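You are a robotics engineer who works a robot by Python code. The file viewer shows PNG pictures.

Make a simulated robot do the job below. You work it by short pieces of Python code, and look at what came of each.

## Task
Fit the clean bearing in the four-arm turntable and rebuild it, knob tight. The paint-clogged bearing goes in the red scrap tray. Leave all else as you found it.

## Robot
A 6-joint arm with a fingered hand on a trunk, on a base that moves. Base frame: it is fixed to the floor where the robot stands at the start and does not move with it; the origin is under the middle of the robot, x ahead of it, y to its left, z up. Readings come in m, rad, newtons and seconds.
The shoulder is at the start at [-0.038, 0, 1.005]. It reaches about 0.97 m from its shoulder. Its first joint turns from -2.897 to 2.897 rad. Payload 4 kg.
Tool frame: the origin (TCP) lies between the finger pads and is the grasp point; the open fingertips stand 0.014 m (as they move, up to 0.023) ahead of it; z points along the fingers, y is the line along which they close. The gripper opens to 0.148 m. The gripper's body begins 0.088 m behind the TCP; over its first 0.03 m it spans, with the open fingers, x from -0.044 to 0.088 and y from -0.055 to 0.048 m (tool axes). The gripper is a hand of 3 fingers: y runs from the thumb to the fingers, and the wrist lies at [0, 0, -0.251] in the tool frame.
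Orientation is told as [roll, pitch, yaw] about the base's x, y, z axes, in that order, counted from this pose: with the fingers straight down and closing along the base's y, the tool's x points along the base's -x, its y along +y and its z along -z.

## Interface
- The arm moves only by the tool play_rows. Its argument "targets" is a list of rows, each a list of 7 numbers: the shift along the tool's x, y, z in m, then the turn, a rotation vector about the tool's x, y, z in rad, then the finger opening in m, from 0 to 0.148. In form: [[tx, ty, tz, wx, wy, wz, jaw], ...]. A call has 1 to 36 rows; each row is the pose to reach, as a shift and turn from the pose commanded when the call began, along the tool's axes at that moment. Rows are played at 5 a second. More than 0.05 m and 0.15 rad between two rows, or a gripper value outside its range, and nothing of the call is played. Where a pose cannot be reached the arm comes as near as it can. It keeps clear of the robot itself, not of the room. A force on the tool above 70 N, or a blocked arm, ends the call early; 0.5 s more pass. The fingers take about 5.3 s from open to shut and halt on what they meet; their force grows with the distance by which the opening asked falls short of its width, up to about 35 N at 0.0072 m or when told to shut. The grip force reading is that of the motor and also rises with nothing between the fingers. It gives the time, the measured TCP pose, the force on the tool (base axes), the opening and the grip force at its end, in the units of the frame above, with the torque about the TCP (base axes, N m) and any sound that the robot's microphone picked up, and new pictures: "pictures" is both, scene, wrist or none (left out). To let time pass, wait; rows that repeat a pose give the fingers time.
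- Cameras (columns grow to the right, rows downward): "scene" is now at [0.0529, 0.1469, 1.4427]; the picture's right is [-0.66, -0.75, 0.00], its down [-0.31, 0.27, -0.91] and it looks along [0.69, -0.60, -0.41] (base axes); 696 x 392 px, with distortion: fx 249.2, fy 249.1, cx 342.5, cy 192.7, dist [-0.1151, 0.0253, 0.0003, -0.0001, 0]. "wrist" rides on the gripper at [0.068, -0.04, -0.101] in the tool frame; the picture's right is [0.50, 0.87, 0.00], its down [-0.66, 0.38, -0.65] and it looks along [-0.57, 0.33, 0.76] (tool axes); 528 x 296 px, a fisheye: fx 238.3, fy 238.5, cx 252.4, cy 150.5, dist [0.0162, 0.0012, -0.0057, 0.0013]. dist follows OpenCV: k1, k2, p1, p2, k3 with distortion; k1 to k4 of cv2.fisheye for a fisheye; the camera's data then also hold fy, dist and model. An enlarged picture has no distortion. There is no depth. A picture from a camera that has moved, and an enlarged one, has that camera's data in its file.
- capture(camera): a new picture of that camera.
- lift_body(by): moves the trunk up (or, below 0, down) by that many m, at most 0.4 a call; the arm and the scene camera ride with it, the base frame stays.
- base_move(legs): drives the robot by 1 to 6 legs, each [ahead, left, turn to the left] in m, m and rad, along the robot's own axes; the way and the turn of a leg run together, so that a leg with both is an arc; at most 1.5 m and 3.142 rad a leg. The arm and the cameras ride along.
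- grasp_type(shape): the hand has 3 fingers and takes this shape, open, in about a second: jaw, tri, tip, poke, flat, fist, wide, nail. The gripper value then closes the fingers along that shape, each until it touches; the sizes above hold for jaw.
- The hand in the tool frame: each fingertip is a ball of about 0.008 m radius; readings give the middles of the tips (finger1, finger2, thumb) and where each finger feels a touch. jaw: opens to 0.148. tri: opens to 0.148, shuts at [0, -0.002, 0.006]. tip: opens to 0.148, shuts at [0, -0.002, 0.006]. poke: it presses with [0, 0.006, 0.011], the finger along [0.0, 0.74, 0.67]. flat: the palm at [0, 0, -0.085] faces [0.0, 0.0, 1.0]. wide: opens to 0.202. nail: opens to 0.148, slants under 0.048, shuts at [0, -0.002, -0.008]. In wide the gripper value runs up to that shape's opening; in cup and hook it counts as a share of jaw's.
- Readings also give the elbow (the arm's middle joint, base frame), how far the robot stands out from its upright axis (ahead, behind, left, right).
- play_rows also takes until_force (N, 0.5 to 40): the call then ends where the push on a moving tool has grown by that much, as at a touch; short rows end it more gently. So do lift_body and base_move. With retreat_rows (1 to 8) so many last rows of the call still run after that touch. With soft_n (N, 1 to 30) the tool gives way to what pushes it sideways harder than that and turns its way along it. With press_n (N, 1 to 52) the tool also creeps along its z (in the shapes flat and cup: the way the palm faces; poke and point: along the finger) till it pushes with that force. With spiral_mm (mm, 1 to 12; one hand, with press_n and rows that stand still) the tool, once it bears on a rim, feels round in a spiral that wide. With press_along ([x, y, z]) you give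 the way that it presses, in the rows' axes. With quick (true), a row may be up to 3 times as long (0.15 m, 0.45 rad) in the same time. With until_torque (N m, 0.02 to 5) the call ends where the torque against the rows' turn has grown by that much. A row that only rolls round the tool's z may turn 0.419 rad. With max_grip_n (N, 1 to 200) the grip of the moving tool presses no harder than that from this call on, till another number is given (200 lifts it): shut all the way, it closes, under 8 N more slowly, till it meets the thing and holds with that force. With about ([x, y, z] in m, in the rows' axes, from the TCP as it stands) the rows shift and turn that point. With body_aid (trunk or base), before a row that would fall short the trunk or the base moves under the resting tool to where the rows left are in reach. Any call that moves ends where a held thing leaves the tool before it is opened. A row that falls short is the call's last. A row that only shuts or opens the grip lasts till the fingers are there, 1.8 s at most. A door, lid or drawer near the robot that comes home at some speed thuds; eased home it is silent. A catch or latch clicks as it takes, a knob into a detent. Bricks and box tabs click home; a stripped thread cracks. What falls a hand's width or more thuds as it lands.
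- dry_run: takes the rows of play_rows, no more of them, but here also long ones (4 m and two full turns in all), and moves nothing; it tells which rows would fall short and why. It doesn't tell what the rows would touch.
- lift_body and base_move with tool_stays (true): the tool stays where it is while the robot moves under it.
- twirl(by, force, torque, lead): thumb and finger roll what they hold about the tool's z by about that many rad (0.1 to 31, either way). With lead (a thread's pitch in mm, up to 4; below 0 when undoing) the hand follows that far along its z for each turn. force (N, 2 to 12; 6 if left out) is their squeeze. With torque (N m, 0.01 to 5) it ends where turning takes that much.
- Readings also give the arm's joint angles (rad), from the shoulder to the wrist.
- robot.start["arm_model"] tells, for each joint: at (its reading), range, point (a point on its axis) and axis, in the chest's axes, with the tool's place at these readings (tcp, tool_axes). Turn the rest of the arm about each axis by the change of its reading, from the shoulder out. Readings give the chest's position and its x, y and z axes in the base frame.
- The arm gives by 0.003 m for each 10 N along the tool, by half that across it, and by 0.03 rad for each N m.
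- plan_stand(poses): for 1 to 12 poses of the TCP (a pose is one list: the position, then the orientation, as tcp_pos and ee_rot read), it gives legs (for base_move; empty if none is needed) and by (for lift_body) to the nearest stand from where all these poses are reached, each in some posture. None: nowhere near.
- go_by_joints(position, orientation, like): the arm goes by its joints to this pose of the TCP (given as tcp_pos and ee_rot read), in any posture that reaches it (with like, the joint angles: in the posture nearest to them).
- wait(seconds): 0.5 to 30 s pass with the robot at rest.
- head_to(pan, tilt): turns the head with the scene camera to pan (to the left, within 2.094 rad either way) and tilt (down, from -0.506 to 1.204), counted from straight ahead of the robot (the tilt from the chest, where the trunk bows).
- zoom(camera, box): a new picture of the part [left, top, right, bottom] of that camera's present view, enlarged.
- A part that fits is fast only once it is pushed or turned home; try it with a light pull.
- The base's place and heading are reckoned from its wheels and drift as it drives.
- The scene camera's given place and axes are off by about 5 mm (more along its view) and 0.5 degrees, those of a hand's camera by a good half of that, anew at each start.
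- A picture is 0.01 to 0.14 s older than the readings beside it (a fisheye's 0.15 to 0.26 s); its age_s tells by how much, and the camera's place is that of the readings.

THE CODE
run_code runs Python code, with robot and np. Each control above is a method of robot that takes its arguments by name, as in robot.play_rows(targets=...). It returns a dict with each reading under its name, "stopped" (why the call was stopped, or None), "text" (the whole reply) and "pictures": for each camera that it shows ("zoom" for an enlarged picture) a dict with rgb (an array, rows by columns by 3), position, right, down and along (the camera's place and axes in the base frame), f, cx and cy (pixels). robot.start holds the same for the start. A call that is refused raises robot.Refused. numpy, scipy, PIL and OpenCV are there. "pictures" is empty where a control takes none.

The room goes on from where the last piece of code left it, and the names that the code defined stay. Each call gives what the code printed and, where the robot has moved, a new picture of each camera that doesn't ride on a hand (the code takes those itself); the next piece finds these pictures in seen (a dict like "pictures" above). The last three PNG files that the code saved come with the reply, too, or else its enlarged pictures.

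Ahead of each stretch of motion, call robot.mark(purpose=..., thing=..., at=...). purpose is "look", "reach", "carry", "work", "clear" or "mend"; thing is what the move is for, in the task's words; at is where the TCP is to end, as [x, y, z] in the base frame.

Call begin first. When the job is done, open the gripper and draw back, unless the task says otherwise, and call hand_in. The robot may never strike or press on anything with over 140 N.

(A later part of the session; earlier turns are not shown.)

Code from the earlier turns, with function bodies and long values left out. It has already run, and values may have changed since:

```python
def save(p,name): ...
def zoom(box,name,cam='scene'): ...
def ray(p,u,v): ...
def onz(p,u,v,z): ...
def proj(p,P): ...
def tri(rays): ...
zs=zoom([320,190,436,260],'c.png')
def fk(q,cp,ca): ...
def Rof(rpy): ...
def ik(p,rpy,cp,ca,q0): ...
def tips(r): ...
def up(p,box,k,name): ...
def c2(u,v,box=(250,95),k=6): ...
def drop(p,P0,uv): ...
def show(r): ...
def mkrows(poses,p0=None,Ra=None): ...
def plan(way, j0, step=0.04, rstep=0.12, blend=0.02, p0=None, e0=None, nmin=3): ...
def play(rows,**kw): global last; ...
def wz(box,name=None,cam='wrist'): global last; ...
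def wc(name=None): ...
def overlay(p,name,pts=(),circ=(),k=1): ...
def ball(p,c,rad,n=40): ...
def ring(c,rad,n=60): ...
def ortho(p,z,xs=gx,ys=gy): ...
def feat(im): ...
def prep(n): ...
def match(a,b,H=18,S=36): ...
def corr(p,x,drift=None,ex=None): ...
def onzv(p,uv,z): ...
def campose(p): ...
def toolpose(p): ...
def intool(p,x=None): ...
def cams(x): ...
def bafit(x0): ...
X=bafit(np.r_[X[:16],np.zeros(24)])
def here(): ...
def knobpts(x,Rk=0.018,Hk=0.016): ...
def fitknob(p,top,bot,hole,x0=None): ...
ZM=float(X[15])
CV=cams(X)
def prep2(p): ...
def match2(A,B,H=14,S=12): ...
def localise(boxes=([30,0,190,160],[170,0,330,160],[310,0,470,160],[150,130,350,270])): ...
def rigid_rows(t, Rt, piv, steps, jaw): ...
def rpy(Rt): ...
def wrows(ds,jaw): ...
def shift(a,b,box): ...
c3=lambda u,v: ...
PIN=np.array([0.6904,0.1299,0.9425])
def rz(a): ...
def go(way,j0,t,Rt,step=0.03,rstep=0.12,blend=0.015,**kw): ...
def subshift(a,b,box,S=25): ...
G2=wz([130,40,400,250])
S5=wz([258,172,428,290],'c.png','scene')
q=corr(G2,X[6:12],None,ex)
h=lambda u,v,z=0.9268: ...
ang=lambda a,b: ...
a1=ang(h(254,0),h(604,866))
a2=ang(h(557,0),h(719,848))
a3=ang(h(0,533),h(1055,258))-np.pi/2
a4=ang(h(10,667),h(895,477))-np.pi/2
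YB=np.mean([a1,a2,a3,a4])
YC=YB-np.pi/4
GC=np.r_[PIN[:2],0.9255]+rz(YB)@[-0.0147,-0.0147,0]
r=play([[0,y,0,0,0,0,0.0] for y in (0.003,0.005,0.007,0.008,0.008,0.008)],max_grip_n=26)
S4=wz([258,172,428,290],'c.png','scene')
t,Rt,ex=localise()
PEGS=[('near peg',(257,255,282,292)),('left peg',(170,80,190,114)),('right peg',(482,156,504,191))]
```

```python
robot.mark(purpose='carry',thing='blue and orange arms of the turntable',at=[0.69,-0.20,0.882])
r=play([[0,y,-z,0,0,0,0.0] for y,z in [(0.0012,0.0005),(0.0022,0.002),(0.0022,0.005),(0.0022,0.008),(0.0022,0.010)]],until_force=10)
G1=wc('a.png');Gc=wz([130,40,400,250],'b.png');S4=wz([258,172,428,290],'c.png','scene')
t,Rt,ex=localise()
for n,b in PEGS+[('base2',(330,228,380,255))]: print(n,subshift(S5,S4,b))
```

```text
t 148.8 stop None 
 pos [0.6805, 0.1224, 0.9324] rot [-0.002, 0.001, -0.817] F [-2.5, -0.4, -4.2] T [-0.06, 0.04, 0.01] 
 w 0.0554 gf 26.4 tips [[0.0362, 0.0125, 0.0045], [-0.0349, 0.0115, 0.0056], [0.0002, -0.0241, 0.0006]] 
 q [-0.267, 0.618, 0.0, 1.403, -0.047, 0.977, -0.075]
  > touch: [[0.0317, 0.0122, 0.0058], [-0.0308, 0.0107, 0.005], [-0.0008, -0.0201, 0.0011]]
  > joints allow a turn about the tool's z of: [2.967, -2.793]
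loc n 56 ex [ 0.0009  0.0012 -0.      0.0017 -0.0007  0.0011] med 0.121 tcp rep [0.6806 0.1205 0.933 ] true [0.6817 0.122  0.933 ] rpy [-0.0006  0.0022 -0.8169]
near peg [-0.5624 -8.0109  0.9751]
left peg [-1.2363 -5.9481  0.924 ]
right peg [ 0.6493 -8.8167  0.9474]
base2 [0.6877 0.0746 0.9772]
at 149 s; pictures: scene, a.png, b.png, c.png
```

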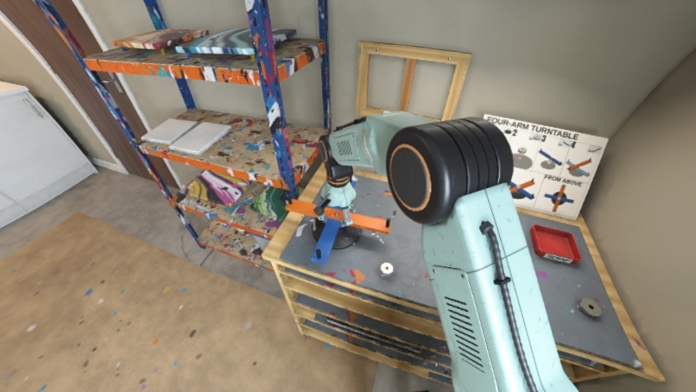

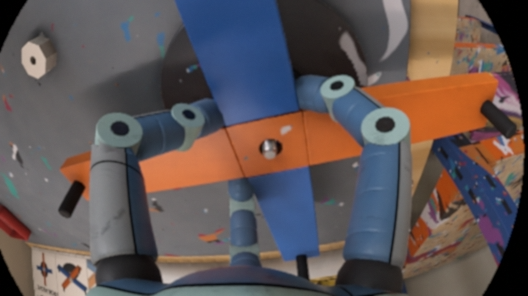

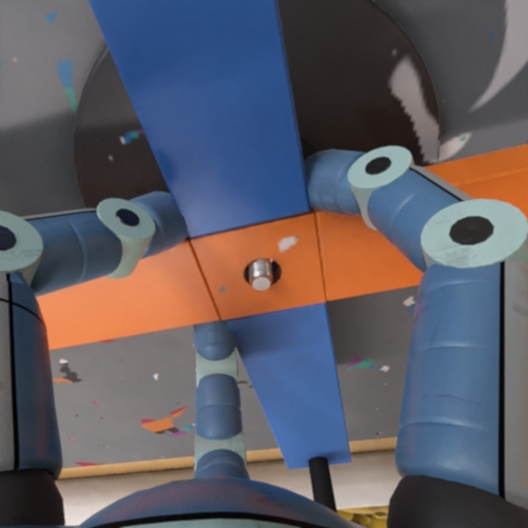

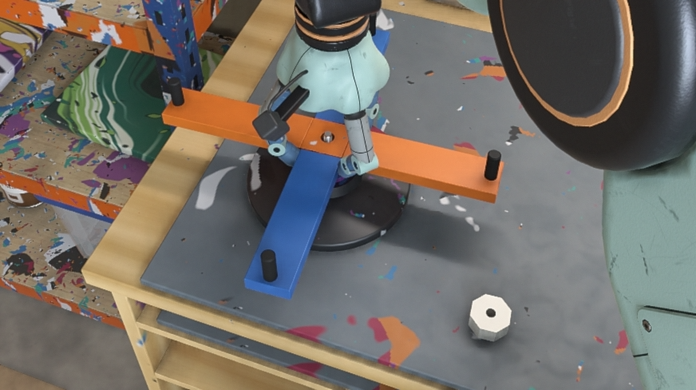

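```python
Gc0=Gc
r=play(wrows([(-0.0008,0,z) for z in (0.002,0.007,0.012,0.017,0.022)],0.0),until_force=8)
Gc=wz([130,40,400,250],'b.png');s_=subshift(Gc0,Gc,(270,215,330,260));print(s_,subshift(Gc0,Gc,(275,430,355,475)))
if r['stopped'] is None and np.abs(s_[:2]).max()<8:
    t,Rt,ex=localise()
    CD=np.array([0.705,-0.21])
    r=go([([t[0],t[1],0.978],[0,0,YC],0),([CD[0],CD[1]+0.03,0.97],[0,0,YC],0),([CD[0],CD[1],0.94],[0,0,YC],0),([CD[0],CD[1],0.893],[0,0,YC],0)],0,t,Rt,step=0.028,blend=0.012)
    t,Rt,ex=localise()
    Gc=wz([130,40,400,250],'b.png');print(subshift(Gc0,Gc,(270,215,330,260)),subshift(Gc0,Gc,(275,430,355,475)))
S6=wz([280,192,396,257],'c.png','scene')
```

```text
t 150.3 stop None 
 pos [0.6807, 0.1225, 0.959] rot [0.0, 0.002, -0.82] F [0.0, -0.3, -2.4] T [-0.06, 0.01, 0.01] 
 w 0.0554 gf 26.5 tips [[0.0351, 0.0128, 0.0052], [-0.035, 0.0135, 0.0048], [0.0002, -0.0241, 0.0006]] 
 q [-0.267, 0.583, 0.0, 1.389, -0.045, 1.023, -0.077]
  > touch: [[0.0315, 0.0121, 0.005], [-0.0323, 0.0105, 0.0056], [-0.0016, -0.0203, 0.0012]]
  > joints allow a turn about the tool's z of: [2.967, -2.793]
[0.8458 1.3672 0.9831] [-2.3709  0.0222  0.8754]
loc n 66 ex [ 0.0006  0.0022 -0.0012  0.0001 -0.0005 -0.0004] med 0.092 tcp rep [0.6815 0.1192 0.9589] true [0.6821 0.1215 0.9577] rpy [ 0.001   0.0022 -0.8182]
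t 154.2 stop None 
 pos [0.7038, -0.2103, 0.8935] rot [-0.004, -0.004, -0.816] F [-0.4, -0.2, -3.2] T [-0.02, 0.04, 0.02] 
 w 0.0553 gf 26.3 tips [[0.0351, 0.0128, 0.0052], [-0.035, 0.0135, 0.0048], [0.0002, -0.0241, 0.0006]] 
 q [0.342, 0.471, 0.0, 1.838, 0.07, 0.691, -0.757]
  > touch: [[0.032, 0.0124, 0.0048], [-0.0325, 0.0118, 0.0051], [-0.0008, -0.0197, 0.0006]]
  > joints allow a turn about the tool's z of: [3.665, -2.269]
loc n 42 ex [ 0.0014  0.0019 -0.0009  0.0005  0.0001 -0.0019] med 0.083 tcp rep [ 0.7022 -0.2121  0.8942] true [ 0.7035 -0.2103  0.8933] rpy [-0.004  -0.0032 -0.8179]
[1.4729 1.1447 0.9387] [-1.2706  0.7083  0.9124]
at 154 s; pictures: scene, b.png, c.png
```

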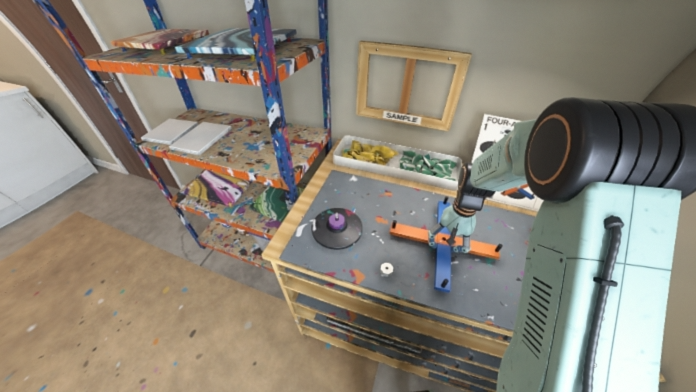

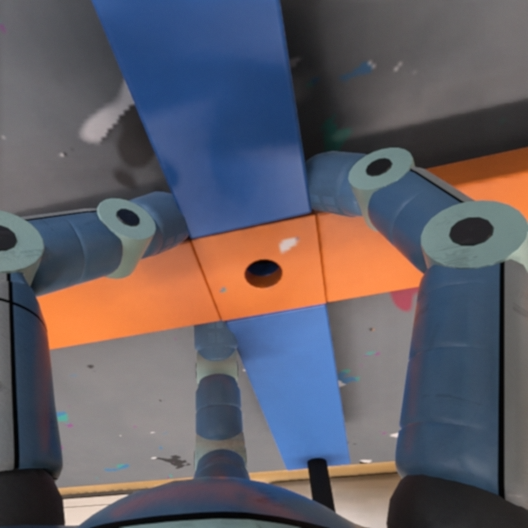

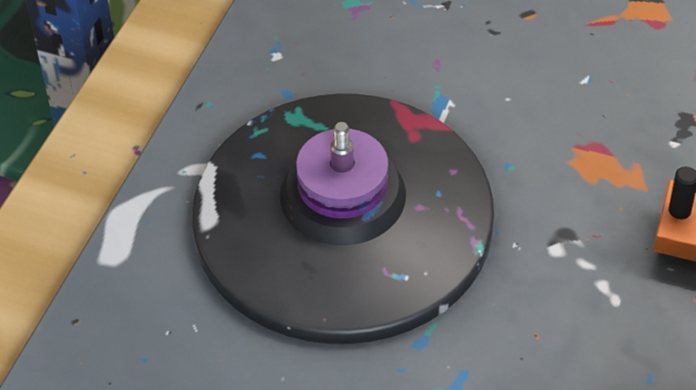

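```python
r=play(mkrows([(np.r_[t[:2],z],[0,0,YC],0) for z in (0.890,0.886,0.883,0.881,0.879)],t,Rt),until_force=3)
t,Rt,ex=localise();CR_T=t.copy()
robot.mark(purpose='clear',thing='blue and orange arms of the turntable',at=[float(t[0])-0.007,float(t[1])-0.007,0.95])
r=play([[0,-y,0,0,0,0,j] for y,j in [(0,0.049),(0.0005,0.053),(0.002,0.057),(0.004,0.061),(0.006,0.066),(0.008,0.071),(0.010,0.076),(0.011,0.081),(0.011,0.086)]])
t,Rt,ex=localise()
Gd=wz([130,40,400,250],'a.png');S7=wz([370,185,530,300],'b.png','scene');up(S6,(265,105,425,255),6,'c.png')
```

```text
t 155.7 stop stopped in row 5: the force on the tool changed by as much as was asked; the commanded pose now lies on the row's line, as far along as the tool got 
 pos [0.703, -0.2106, 0.8845] rot [0.007, -0.002, -0.817] F [-0.1, -0.2, -2.8] T [-0.01, 0.05, 0.0] 
 w 0.0553 gf 26.8 tips [[0.0351, 0.0128, 0.0052], [-0.035, 0.0135, 0.0048], [0.0002, -0.0241, 0.0006]] 
 q [0.344, 0.489, 0.0, 1.845, 0.089, 0.661, -0.777]
  > touch: [[0.0319, 0.0119, 0.0053], [-0.0317, 0.0124, 0.0048], [-0.0012, -0.0195, 0.0012]]
  > joints allow a turn about the tool's z of: [3.665, -2.094]
  > stopped in row 5: the force on the tool changed by as much as was asked; the commanded pose now lies on the row's line, as far along as the tool got
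loc n 33 ex [ 0.0005  0.0018 -0.001   0.0001 -0.0015 -0.0021] med 0.11 tcp rep [ 0.7035 -0.211   0.8843] true [ 0.704  -0.2093  0.8834] rpy [ 0.0078  0.0005 -0.8183]
t 159.0 stop None 
 pos [0.6934, -0.2174, 0.8851] rot [0.009, -0.002, -0.817] F [0.4, -0.9, 1.2] T [0.01, -0.01, -0.01] 
 w 0.0835 gf 0.0 tips [[0.0436, 0.0245, 0.0071], [-0.0426, 0.0256, 0.0067], [0.0003, -0.0496, 0.0064]] 
 q [0.361, 0.471, 0.0, 1.88, 0.096, 0.644, -0.799]
  > touch: [-, [-0.0455, 0.0242, 0.0141], -]
  > joints allow a turn about the tool's z of: [3.665, -2.094]
loc n 32 ex [ 0.0011  0.0014 -0.001   0.0001 -0.0012  0.    ] med 0.078 tcp rep [ 0.694  -0.2188  0.8841] true [ 0.6952 -0.2174  0.8832] rpy [ 0.0083 -0.0004 -0.818 ]
at 159 s; pictures: scene, a.png, b.png, c.png
```

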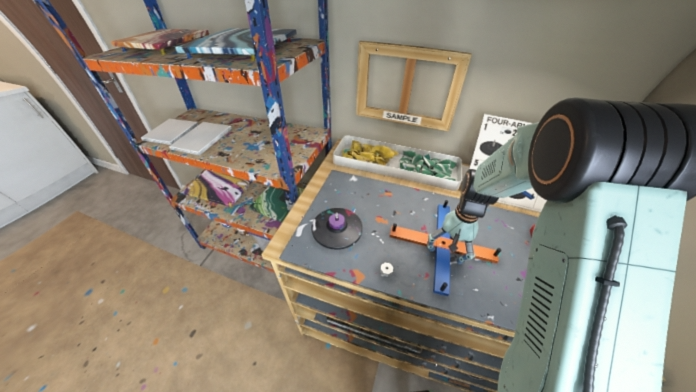

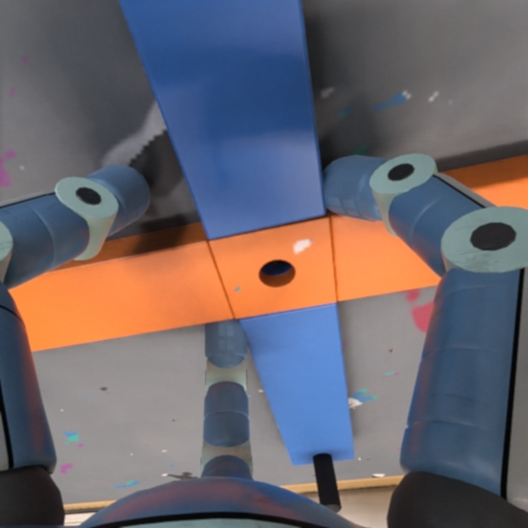

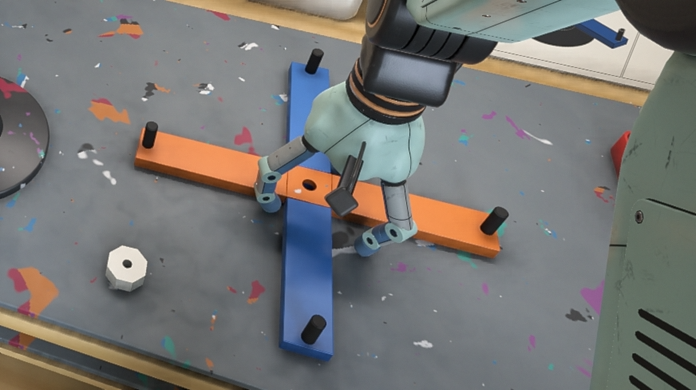

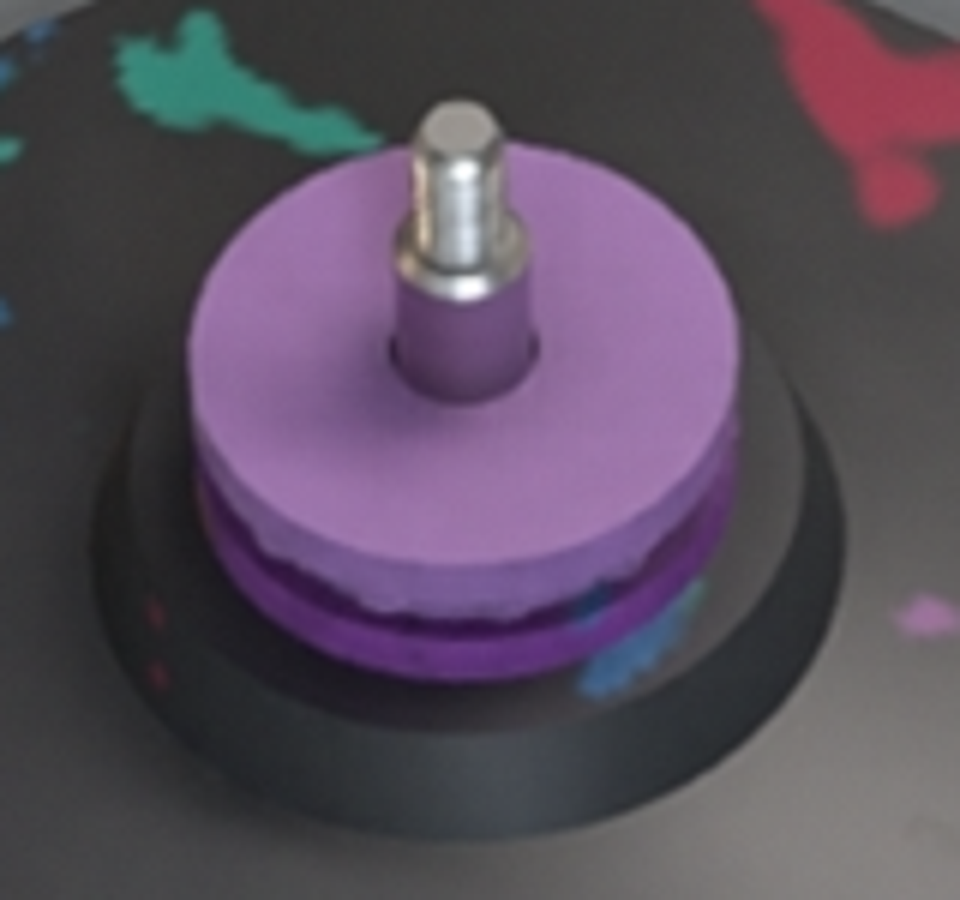

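```python
q=corr(Gd,X[6:12],None,ex);CR=onz(q,277,273.5,ZM+0.012);print('cross hole',CR)
qs=corr(S6,X[:6]);c4=lambda u,v:c2(u,v,(265,105))
print('pin',onz(qs,*c4(459,126),0.9425))
def circ(Pts):
    Pts=np.array(Pts);A=np.c_[2*Pts[:,:2],np.ones(len(Pts))];s=np.linalg.lstsq(A,(Pts[:,:2]**2).sum(1),rcond=None)[0];return s[:2],np.sqrt(s[2]+s[0]**2+s[1]**2)
print('old bearing',circ([onz(qs,*c4(*uv),0.9148) for uv in [(189,350),(740,350),(465,566),(530,145),(370,153),(270,505),(660,503)]]),'hole',np.linalg.norm(onz(qs,*c4(389,348),0.9148)-onz(qs,*c4(541,348),0.9148)))
print('h',drop(qs,onz(qs,*c4(465,566),0.9148),c4(468,682)))
print('new bearing',circ([onz(CV['B1'],*uv,0.8853) for uv in [(246,75),(286,26),(345,95),(305,142)]]))
print('tray corner',tri([ray(CV['A3'],214,40),ray(CV['B1'],162,466)]),tri([ray(CV['A3'],236,122),ray(CV['B1'],254,400)]))
qt=corr(zs,X[:6],X[12:15])
for zz in (0.894,0.897): print([onz(qt,*q_,zz)[:2] for q_ in [(107,121),(221,80),(303,122),(186,174)]])
robot.mark(purpose='reach',thing='paint-clogged bearing',at=[PIN[0],PIN[1],0.9135])
YT=-0.6
r=go([([t[0],t[1],0.925],[0,0,YC],0.086),([t[0],t[1]+0.03,0.975],[0,0,YC],0.084),([PIN[0],PIN[1],0.985],[0,0,YT],0.07),([PIN[0],PIN[1],0.936],[0,0,YT],0.066)],0.086,t,Rt,step=0.032,blend=0.012)
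t,Rt,ex=localise()
G2=wz([190,55,310,175]);q=corr(G2,X[6:12],None,ex)
overlay(q,'a.png',[ring(PIN,0.003,12),ring(np.r_[PIN[:2],0.9148],0.024)],k=2)
```

```text
cross hole [ 0.711  -0.2045  0.8814]
pin [0.6905 0.1298 0.9425]
old bearing (array([0.6892, 0.1292]), np.float64(0.024131430716407904)) hole 0.013285763594949603
h 0.016025899133129906
new bearing (array([ 0.5906, -0.6015]), np.float64(0.02426108113269952))
tray corner (array([ 0.8437, -0.5051,  0.9008]), [np.float64(0.0013821945253181275), np.float64(0.0013821945253182015)]) (array([ 0.7446, -0.4995,  0.8958]), [np.float64(0.0012327199080828881), np.float64(0.0012327199080829341)])
[array([ 0.8544, -0.509 ]), array([ 0.8471, -0.6392]), array([ 0.7412, -0.6354]), array([ 0.7426, -0.499 ])]
[array([ 0.85  , -0.5054]), array([ 0.8427, -0.6349]), array([ 0.7375, -0.6311]), array([ 0.7388, -0.4955])]
t 162.9 stop None 
 pos [0.6906, 0.1305, 0.9354] rot [-0.005, -0.001, -0.599] F [0.6, 0.0, -0.1] T [0.01, 0.01, 0.01] 
 w 0.0671 gf 0.1 tips [[0.0355, 0.0199, 0.0064], [-0.0366, 0.0199, 0.0054], [-0.0001, -0.0421, 0.0059]] 
 q [-0.271, 0.651, 0.0, 1.333, -0.049, 1.018, -0.29]
  > joints allow a turn about the tool's z of: [3.316, -2.618]
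loc n 64 ex [-0.0005  0.0007  0.0015  0.0009 -0.0018 -0.0009] med 0.089 tcp rep [0.6917 0.1297 0.9343] true [0.6914 0.1304 0.9359] rpy [-0.0061  0.0009 -0.6002]
at 163 s; pictures: scene, a.png
```

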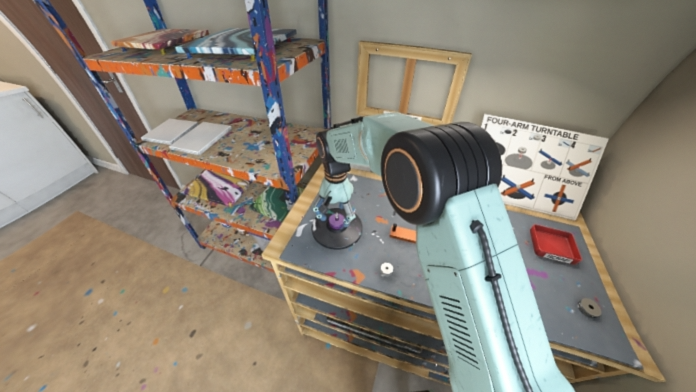

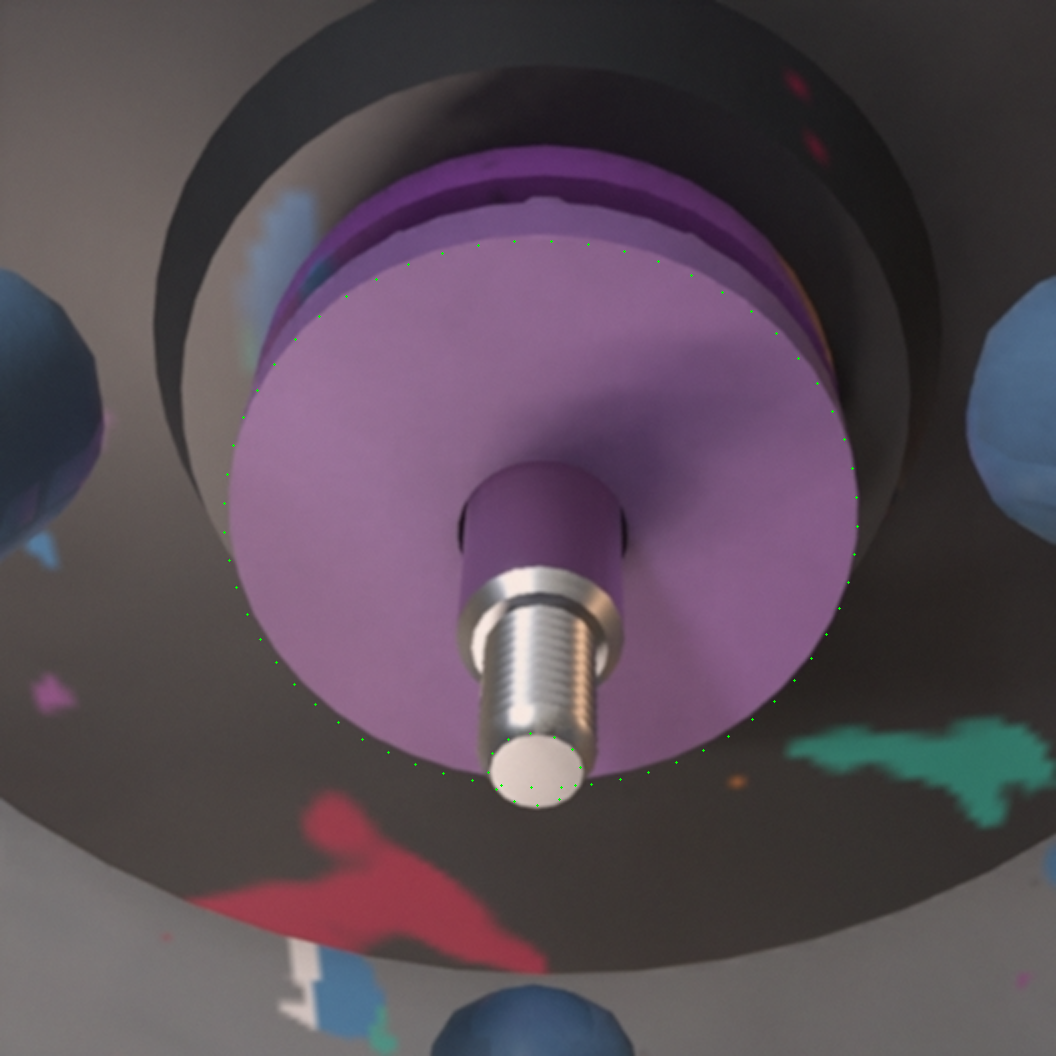

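```python
r=play(mkrows([(np.r_[PIN[:2],z],[0,0,YT],j) for z,j in [(0.932,0.066),(0.924,0.064),(0.917,0.062),(0.9138,0.060),(0.9135,0.059)]],t,Rt))
t,Rt,ex=localise()
if 'touch' not in r['text'] and abs(t[2]-0.9135)<0.0015 and np.linalg.norm(t[:2]-PIN[:2])<0.002:
    r=play([[0,0,0,0,0,0,0.03]]*2,max_grip_n=14)
    Go=wz([180,70,324,214],'a.png')
    robot.mark(purpose='carry',thing='paint-clogged bearing',at=[0.785,-0.567,0.89])
    r=play(wrows([(0,0,z) for z in (0.002,0.006,0.011,0.016,0.021)],0.03),until_force=5)
    G2=wz([180,70,324,214],'b.png')
S8=wz([280,182,396,247],'c.png','scene')
```

```text
t 164.5 stop None 
 pos [0.6893, 0.1278, 0.913] rot [0.0, -0.006, -0.601] F [0.5, 0.1, -0.2] T [0.0, 0.01, 0.01] 
 w 0.0585 gf 0.1 tips [[0.033, 0.0197, 0.0062], [-0.0313, 0.0179, 0.0063], [0.0002, -0.0383, 0.007]] 
 q [-0.269, 0.668, 0.0, 1.372, -0.056, 0.955, -0.286]
  > joints allow a turn about the tool's z of: [3.316, -2.618]
loc n 59 ex [ 0.0011 -0.0004  0.0001  0.0004 -0.0023 -0.0004] med 0.086 tcp rep [0.6887 0.1283 0.9129] true [0.69   0.1279 0.9133] rpy [ 0.002  -0.0048 -0.6   ]
t 165.7 stop None 
 pos [0.6902, 0.1294, 0.9108] rot [0.0, -0.006, -0.601] F [0.4, 1.0, 0.0] T [-0.02, 0.0, -0.02] 
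 w 0.0462 gf 14.3 tips [[0.0264, 0.0145, 0.0047], [-0.0246, 0.0144, 0.0059], [0.0008, -0.0283, 0.005]] 
 q [-0.269, 0.67, 0.0, 1.372, -0.056, 0.953, -0.286]
  > mean force: [0.16, 0.87, 0.09]
  > touch: [[0.0226, 0.0141, 0.005], [-0.0204, 0.012, 0.005], [0.0005, -0.0227, 0.0045]]
  > joints allow a turn about the tool's z of: [3.316, -2.618]
t 167.1 stop None 
 pos [0.6896, 0.1286, 0.9345] rot [0.002, -0.006, -0.601] F [-0.3, -0.2, -1.9] T [0.0, -0.01, -0.02] 
 w 0.0462 gf 13.7 tips [[0.0264, 0.0145, 0.0047], [-0.0255, 0.013, 0.0046], [0.0008, -0.0283, 0.005]] 
 q [-0.269, 0.642, 0.0, 1.354, -0.054, 0.997, -0.288]
  > touch: [[0.0215, 0.0135, 0.0054], [-0.0198, 0.0116, 0.005], [0.0009, -0.0232, 0.0046]]
  > joints allow a turn about the tool's z of: [3.316, -2.618]
at 167 s; pictures: scene, a.png, b.png, c.png
```

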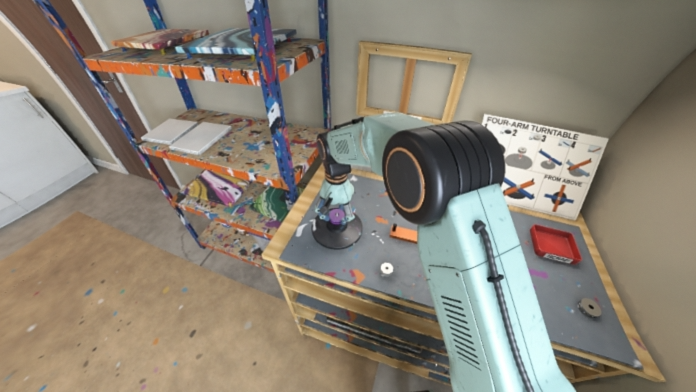

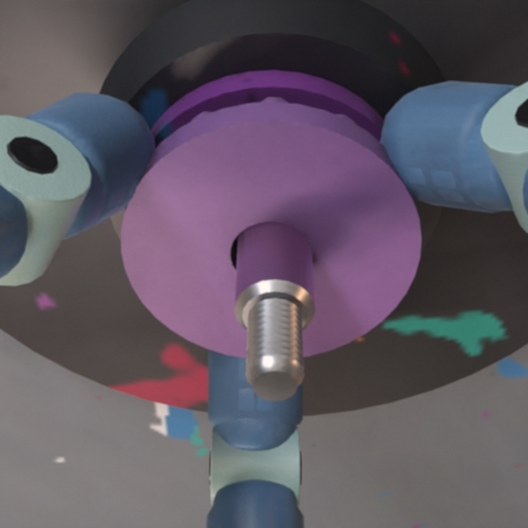

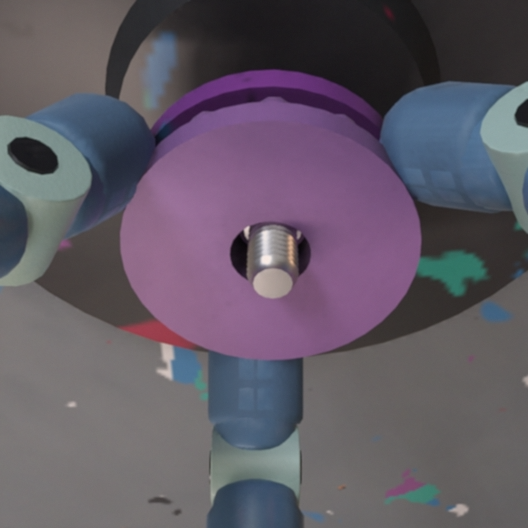

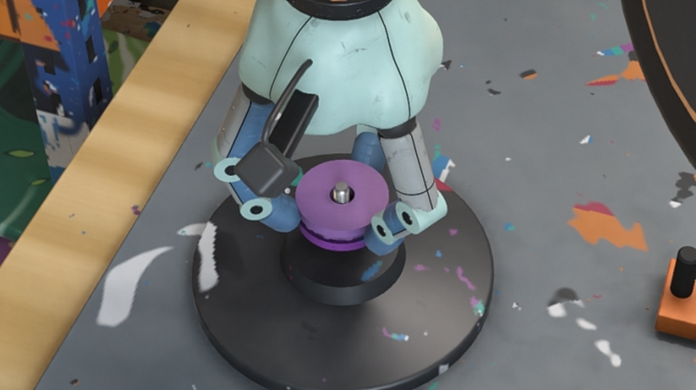

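```python
t,Rt,ex=localise()
TR=np.array([0.784,-0.568])
pl=plan([([t[0],t[1],0.985],[0,0,YT],0.03),([TR[0],TR[1]+0.01,0.975],[0,0,YT],0.03),([TR[0],TR[1],0.922],[0,0,YT],0.03)],0.03,step=0.036,blend=0.009,p0=t,e0=rpy(Rt))
print(len(pl),[p[0] for p in pl[:4]])
pl=[(np.r_[t[:2],z],[0,0,YT],0.03) for z in (0.940,0.949,0.959,0.970)]+plan([([t[0]+0.003,t[1]-0.02,0.988],[0,0,YT],0.03),([TR[0],TR[1]+0.01,0.975],[0,0,YT],0.03),([TR[0],TR[1],0.922],[0,0,YT],0.03)],0.03,step=0.036,blend=0.015,p0=np.r_[t[:2],0.974],e0=[0,0,YT])
rows=mkrows(pl,t,Rt);d=robot.dry_run(targets=rows)['text'];print(len(rows),d)
if d.startswith('every'):
    r=play(rows)
    t,Rt,ex=localise()
    G1=wc('a.png');G2=wz([110,0,400,240],'b.png');S9=wz([280,192,396,257],'c.png','scene')
```

```text
loc n 68 ex [ 0.0006  0.001  -0.0005  0.0007 -0.0013  0.0004] med 0.085 tcp rep [0.69   0.1274 0.9329] true [0.6906 0.1285 0.9325] rpy [ 0.0028 -0.0052 -0.6006]
25 [array([0.6906, 0.1285, 0.9441]), array([0.6907, 0.1285, 0.9671]), array([0.6929, 0.1116, 0.9847]), array([0.6976, 0.0773, 0.9843])]
27 every row is in reach
fingertips at the last pose, as now bent (base frame): [[0.769, -0.54, 0.917], [0.811, -0.571, 0.917], [0.767, -0.59, 0.917]]
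t 173.0 stop None 
 pos [0.782, -0.568, 0.9216] rot [0.0, 0.005, -0.601] F [0.1, 0.0, -1.1] T [0.0, -0.04, 0.01] 
 w 0.0459 gf 14.5 tips [[0.0264, 0.0145, 0.0047], [-0.025, 0.0139, 0.0053], [0.0008, -0.0283, 0.005]] 
 q [0.932, 0.901, 0.0, 0.991, 0.133, 1.169, -1.562]
  > touch: [[0.0219, 0.0141, 0.0048], [-0.0198, 0.0136, 0.0047], [0.0007, -0.0224, 0.0039]]
  > joints allow a turn about the tool's z of: [4.538, -1.396]
loc n 27 ex [-0.0006  0.0001 -0.0003  0.0028  0.0007 -0.0012] med 0.144 tcp rep [ 0.7826 -0.5695  0.921 ] true [ 0.7819 -0.5692  0.9206] rpy [ 0.0008  0.011  -0.601 ]
at 173 s; pictures: scene, a.png, b.png, c.png
```

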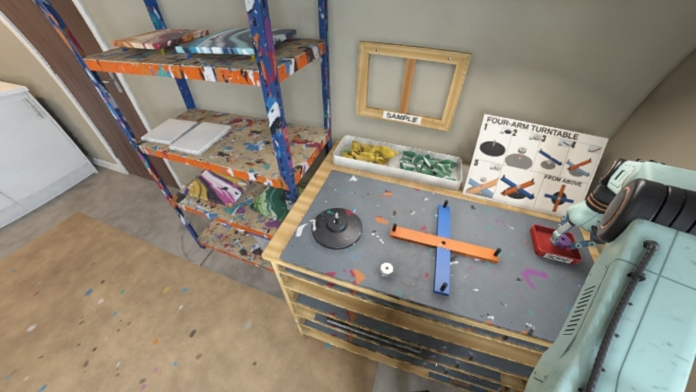

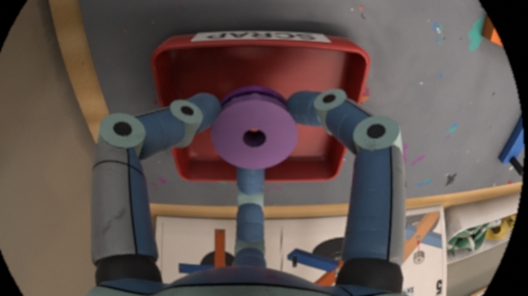

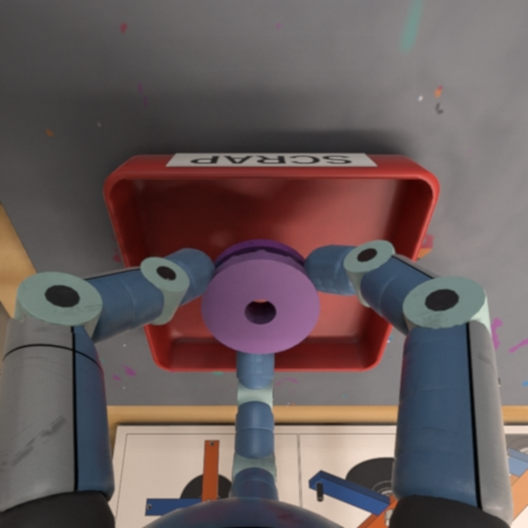

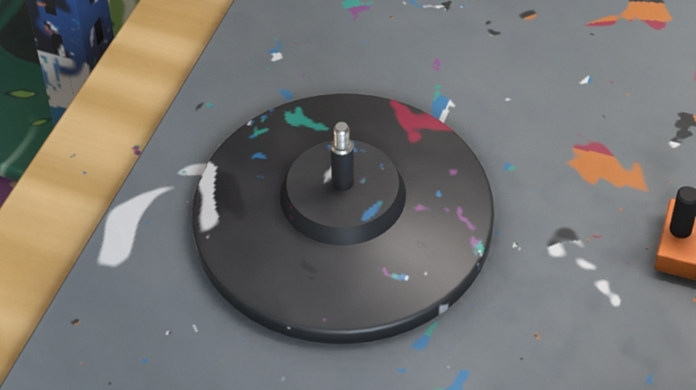

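```python
q=corr(G2,X[6:12],None,ex)
inner=np.array([onz(q,*uv,0.897) for uv in [(265,178),(225,366),(111,200),(430,200)]]);print(inner)
xc=(inner[0,0]+inner[1,0])/2-0.0105;yc=(inner[2,1]+inner[3,1])/2-0.002;print(xc,yc)
assert abs(xc-0.784)<0.012 and abs(yc+0.568)<0.012
r=play(mkrows([(np.array([xc,yc,z]),[0,0,YT],0.03) for z in (0.914,0.905,0.896,0.890,0.886,0.883)],t,Rt),until_force=3)
t,Rt,ex=localise()
G2=wz([110,0,400,240],'a.png');S10=wz([510,205,626,280],'b.png','scene')
```

```text
[[ 0.7386 -0.5628  0.897 ]
 [ 0.841  -0.5922  0.897 ]
 [ 0.7425 -0.6242  0.897 ]
 [ 0.7515 -0.4981  0.897 ]]
0.7793253431009204 -0.5631148880638639
t 175.3 stop stopped in row 6: the force on the tool changed by as much as was asked; the commanded pose now lies on the row's line, as far along as the tool got 
 pos [0.7811, -0.5639, 0.8888] rot [-0.001, -0.006, -0.601] F [0.3, 0.5, -1.2] T [0.0, -0.01, 0.01] 
 w 0.0457 gf 14.5 tips [[0.0258, 0.0152, 0.0047], [-0.025, 0.0139, 0.0053], [0.0008, -0.0283, 0.005]] 
 q [0.92, 0.918, 0.0, 1.058, 0.138, 1.073, -1.564]
  > touch: [[0.0215, 0.0137, 0.006], [-0.0198, 0.0132, 0.0053], [0.0012, -0.0217, 0.0041]]
  > joints allow a turn about the tool's z of: [4.538, -1.396]
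  > stopped in row 6: the force on the tool changed by as much as was asked; the commanded pose now lies on the row's line, as far along as the tool got
loc n 20 ex [-0.0003  0.0008 -0.0002  0.0021  0.0017  0.0007] med 0.151 tcp rep [ 0.7814 -0.5649  0.8877] true [ 0.7809 -0.5638  0.8874] rpy [ 0.0015 -0.0001 -0.5991]
at 175 s; pictures: scene, a.png, b.png
```

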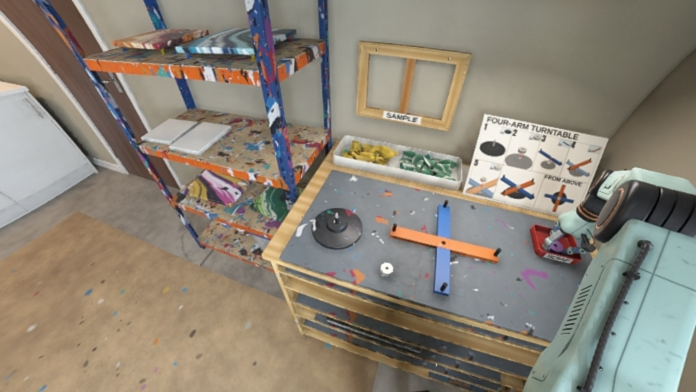

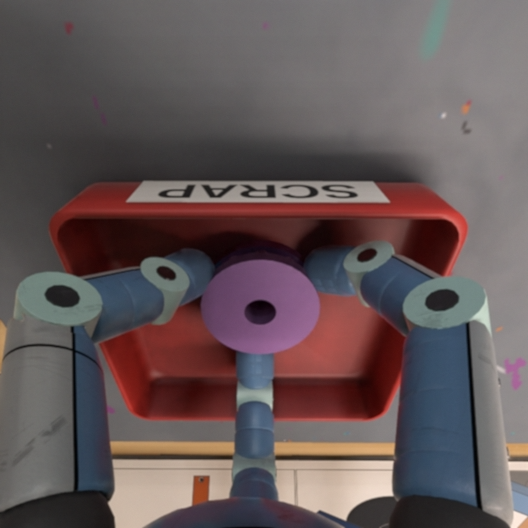

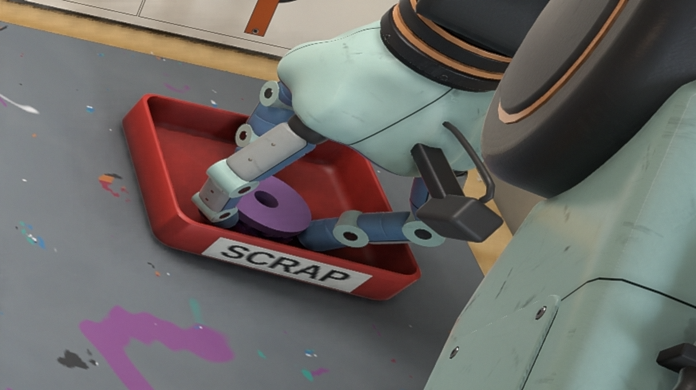

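```python
robot.mark(purpose='clear',thing='paint-clogged bearing',at=[float(t[0]),float(t[1]),0.93])
r=play([[0,0,0,0,0,0,0.055]])
NB=np.array([0.5906,-0.6018])
robot.mark(purpose='reach',thing='clean bearing',at=[NB[0],NB[1],0.8845])
if r['gripper_force']<1.5:
    r=go([([t[0],t[1],0.945],[0,0,YT],0.055),([NB[0],NB[1],0.94],[0,0,YT],0.066),([NB[0],NB[1],0.906],[0,0,YT],0.066)],0.055,t,Rt,step=0.028,blend=0.012)
    t,Rt,ex=localise()
    G2=wz([180,50,324,194]);q=corr(G2,X[6:12],None,ex)
    overlay(q,'a.png',[ring(np.r_[NB,0.8853],0.0066,20),ring(np.r_[NB,0.8853],0.024)],k=2)
    G1=wc('b.png')
```

```text
t 176.7 stop None 
 pos [0.7815, -0.5636, 0.8872] rot [-0.001, -0.006, -0.601] F [0.6, -0.4, 0.8] T [0.03, 0.05, -0.01] 
 w 0.0551 gf 0.1 tips [[0.0292, 0.0173, 0.0055], [-0.0302, 0.0158, 0.0056], [0.0, -0.0351, 0.0057]] 
 q [0.92, 0.916, 0.0, 1.058, 0.138, 1.073, -1.564]
  > mean force: [0.02, -0.14, -0.13]
  > touch: [[0.0308, 0.0165, 0.0155], -, -]
  > joints allow a turn about the tool's z of: [4.538, -1.396]
t 179.7 stop None 
 pos [0.5919, -0.5996, 0.9071] rot [0.0, -0.006, -0.601] F [0.7, 0.0, 0.8] T [0.01, -0.01, 0.02] 
 w 0.0659 gf 0.0 tips [[0.0351, 0.0198, 0.006], [-0.035, 0.0196, 0.0049], [0.0003, -0.041, 0.0048]] 
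 q [1.166, 0.592, 0.0, 1.707, 0.201, 0.787, -1.887]
  > joints allow a turn about the tool's z of: [4.887, -1.047]
loc n 57 ex [-0.0017  0.0011  0.0005  0.0008 -0.0009 -0.0019] med 0.073 tcp rep [ 0.5929 -0.6003  0.9069] true [ 0.5913 -0.5992  0.9075] rpy [ 0.0017 -0.0027 -0.6006]
at 180 s; pictures: scene, a.png, b.png
```

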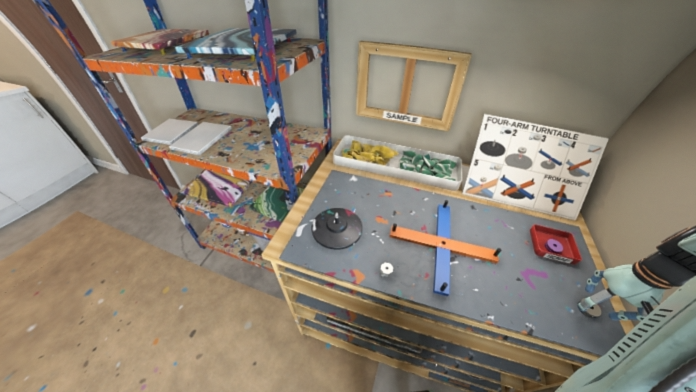

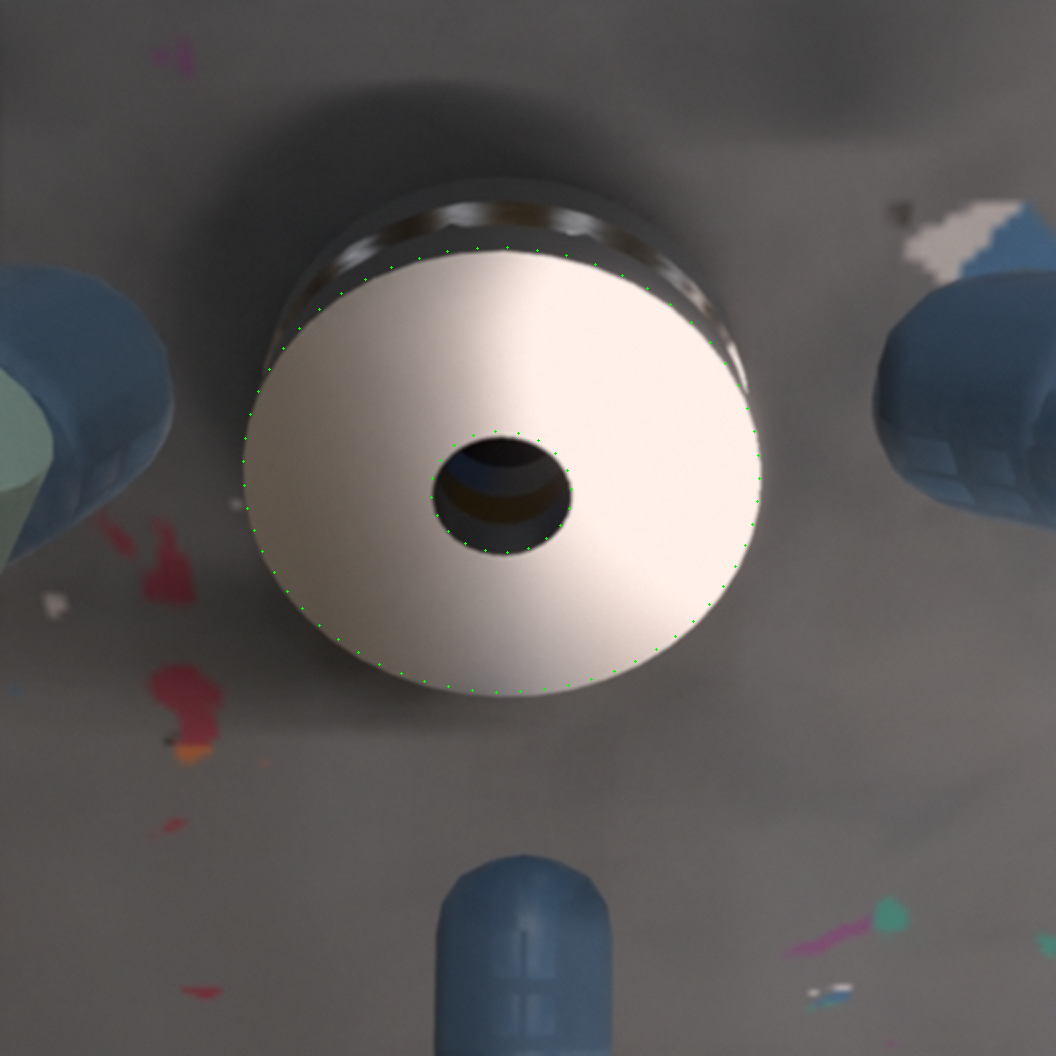

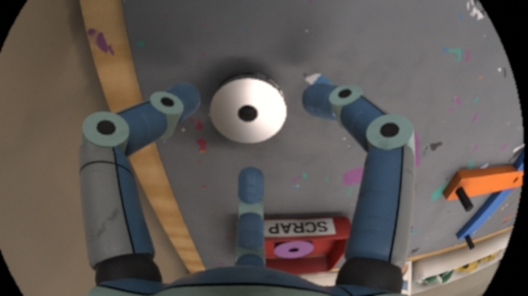

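```python
NB=NB+[0.0003,0]
r=play(mkrows([(np.r_[NB,z],[0,0,YT],j) for z,j in [(0.903,0.066),(0.895,0.063),(0.888,0.060),(0.8852,0.057),(0.8848,0.056)]],t,Rt))
t,Rt,ex=localise()
if abs(t[2]-0.8845)<0.0016 and np.linalg.norm(t[:2]-NB)<0.0025:
    r=play([[0,0,0,0,0,0,0.03]]*2,max_grip_n=14)
    Gn=wz([180,70,324,214],'a.png')
    robot.mark(purpose='carry',thing='clean bearing',at=[PIN[0],PIN[1],0.9135])
    if r['gripper_force']>10 and '-,' not in r['text'] and ', -]' not in r['text']:
        r=go([([t[0],t[1],0.92],[0,0,YT],0.03),([t[0]+0.015,t[1]+0.11,0.98],[0,0,YT],0.03),([PIN[0],PIN[1],0.985],[0,0,YT],0.03),([PIN[0],PIN[1],0.965],[0,0,YT],0.03)],0.03,t,Rt,step=0.034,blend=0.014)
        t,Rt,ex=localise()
        G2=wz([180,70,324,214],'b.png');S8=wz([280,172,396,237],'c.png','scene')
```

```text
t 181.3 stop None 
 pos [0.5893, -0.6036, 0.8849] rot [-0.001, -0.006, -0.601] F [-0.4, 0.5, 0.8] T [0.02, -0.01, -0.02] 
 w 0.0552 gf 0.1 tips [[0.0317, 0.0182, 0.0067], [-0.0309, 0.0174, 0.0056], [-0.0001, -0.036, 0.0068]] 
 q [1.168, 0.634, 0.0, 1.712, 0.209, 0.742, -1.902]
  > touch: [[0.0315, 0.0149, 0.015], -, -]
  > joints allow a turn about the tool's z of: [4.887, -1.047]
loc n 43 ex [-0.0005  0.0002 -0.0006  0.0014 -0.0006  0.    ] med 0.074 tcp rep [ 0.5892 -0.6036  0.8849] true [ 0.5887 -0.6032  0.8844] rpy [ 0.0014 -0.0032 -0.601 ]
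at 181 s; pictures: scene, 307_zoom.png, 308_zoom.png, 309_zoom.png
```

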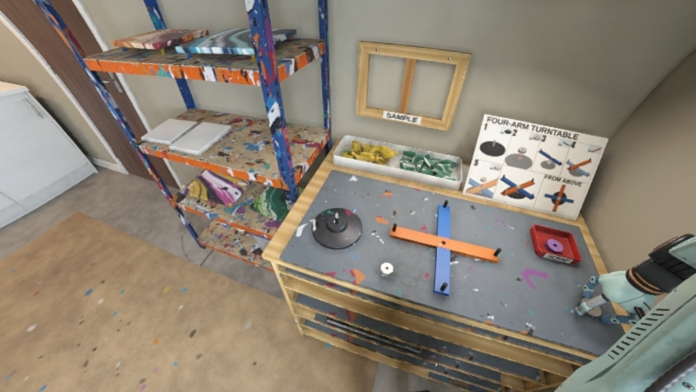

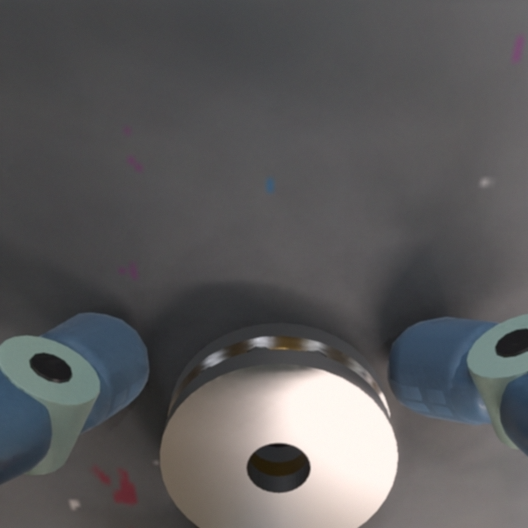

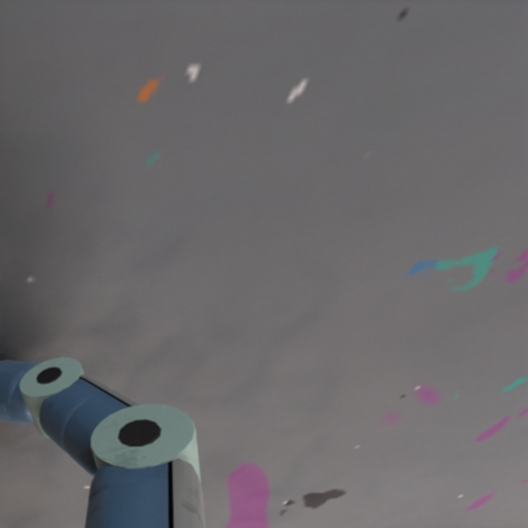

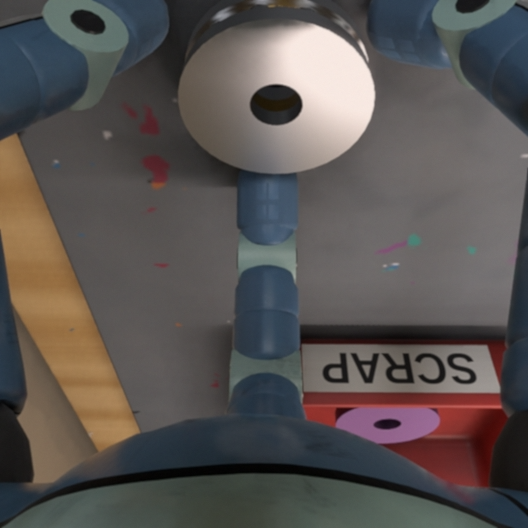

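```python
rows=wrows([(0.0017,0.0007,0)]*3,0.03);rows[0][6]=0.056
r=play(rows,max_grip_n=14)
Gn=wz([180,70,324,214],'a.png')
t,Rt,ex=localise()
robot.mark(purpose='carry',thing='clean bearing',at=[PIN[0],PIN[1],0.9135])
if r['gripper_force']>10 and '-,' not in r['text'] and ', -]' not in r['text'] and min(f[2] for f in r['fingertips'])>0.0035:
    r=go([([t[0],t[1],0.92],[0,0,YT],0.03),([t[0]+0.015,t[1]+0.11,0.98],[0,0,YT],0.03),([PIN[0],PIN[1],0.985],[0,0,YT],0.03),([PIN[0],PIN[1],0.965],[0,0,YT],0.03)],0.03,t,Rt,step=0.034,blend=0.014)
    t,Rt,ex=localise()
    G2=wz([180,70,324,214],'b.png');S8=wz([280,172,396,237],'c.png','scene')
```

```text
t 182.4 stop None 
 pos [0.5911, -0.6027, 0.8846] rot [0.0, -0.004, -0.601] F [-0.2, -0.5, 0.0] T [0.0, 0.0, -0.01] 
 w 0.0423 gf 13.7 tips [[0.0253, 0.0145, 0.0057], [-0.0245, 0.0134, 0.0056], [-0.0001, -0.0265, 0.0058]] 
 q [1.166, 0.637, 0.0, 1.709, 0.209, 0.745, -1.899]
  > mean force: [-0.32, 0.72, 1.21]
  > touch: [[0.021, 0.0119, 0.0053], [-0.0197, 0.0118, 0.0048], [0.0003, -0.0223, 0.0058]]
  > joints allow a turn about the tool's z of: [4.887, -1.047]
loc n 39 ex [-0.0001  0.0013  0.0005  0.0005  0.0001 -0.0009] med 0.06 tcp rep [ 0.5903 -0.6034  0.8833] true [ 0.5902 -0.6022  0.8838] rpy [ 0.0035 -0.0024 -0.6003]
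t 188.0 stop None 
 pos [0.691, 0.1319, 0.958] rot [-0.009, 0.0, -0.601] F [0.2, 0.4, -2.3] T [0.02, 0.01, -0.01] 
 w 0.0429 gf 13.7 tips [[0.0253, 0.0141, 0.0038], [-0.0245, 0.0134, 0.0056], [-0.0004, -0.0281, 0.005]] 
 q [-0.274, 0.627, 0.0, 1.307, -0.051, 1.07, -0.286]
  > touch: [[0.0212, 0.0115, 0.0051], [-0.0205, 0.0114, 0.0054], [-0.0002, -0.0219, 0.0045]]
  > joints allow a turn about the tool's z of: [3.316, -2.618]
loc n 89 ex [ 0.0004  0.0004  0.0017  0.0006 -0.0011 -0.0003] med 0.092 tcp rep [0.6913 0.1313 0.9577] true [0.6918 0.1318 0.9594] rpy [-0.0086 -0.0012 -0.6011]
at 188 s; pictures: scene, a.png, b.png, c.png
```

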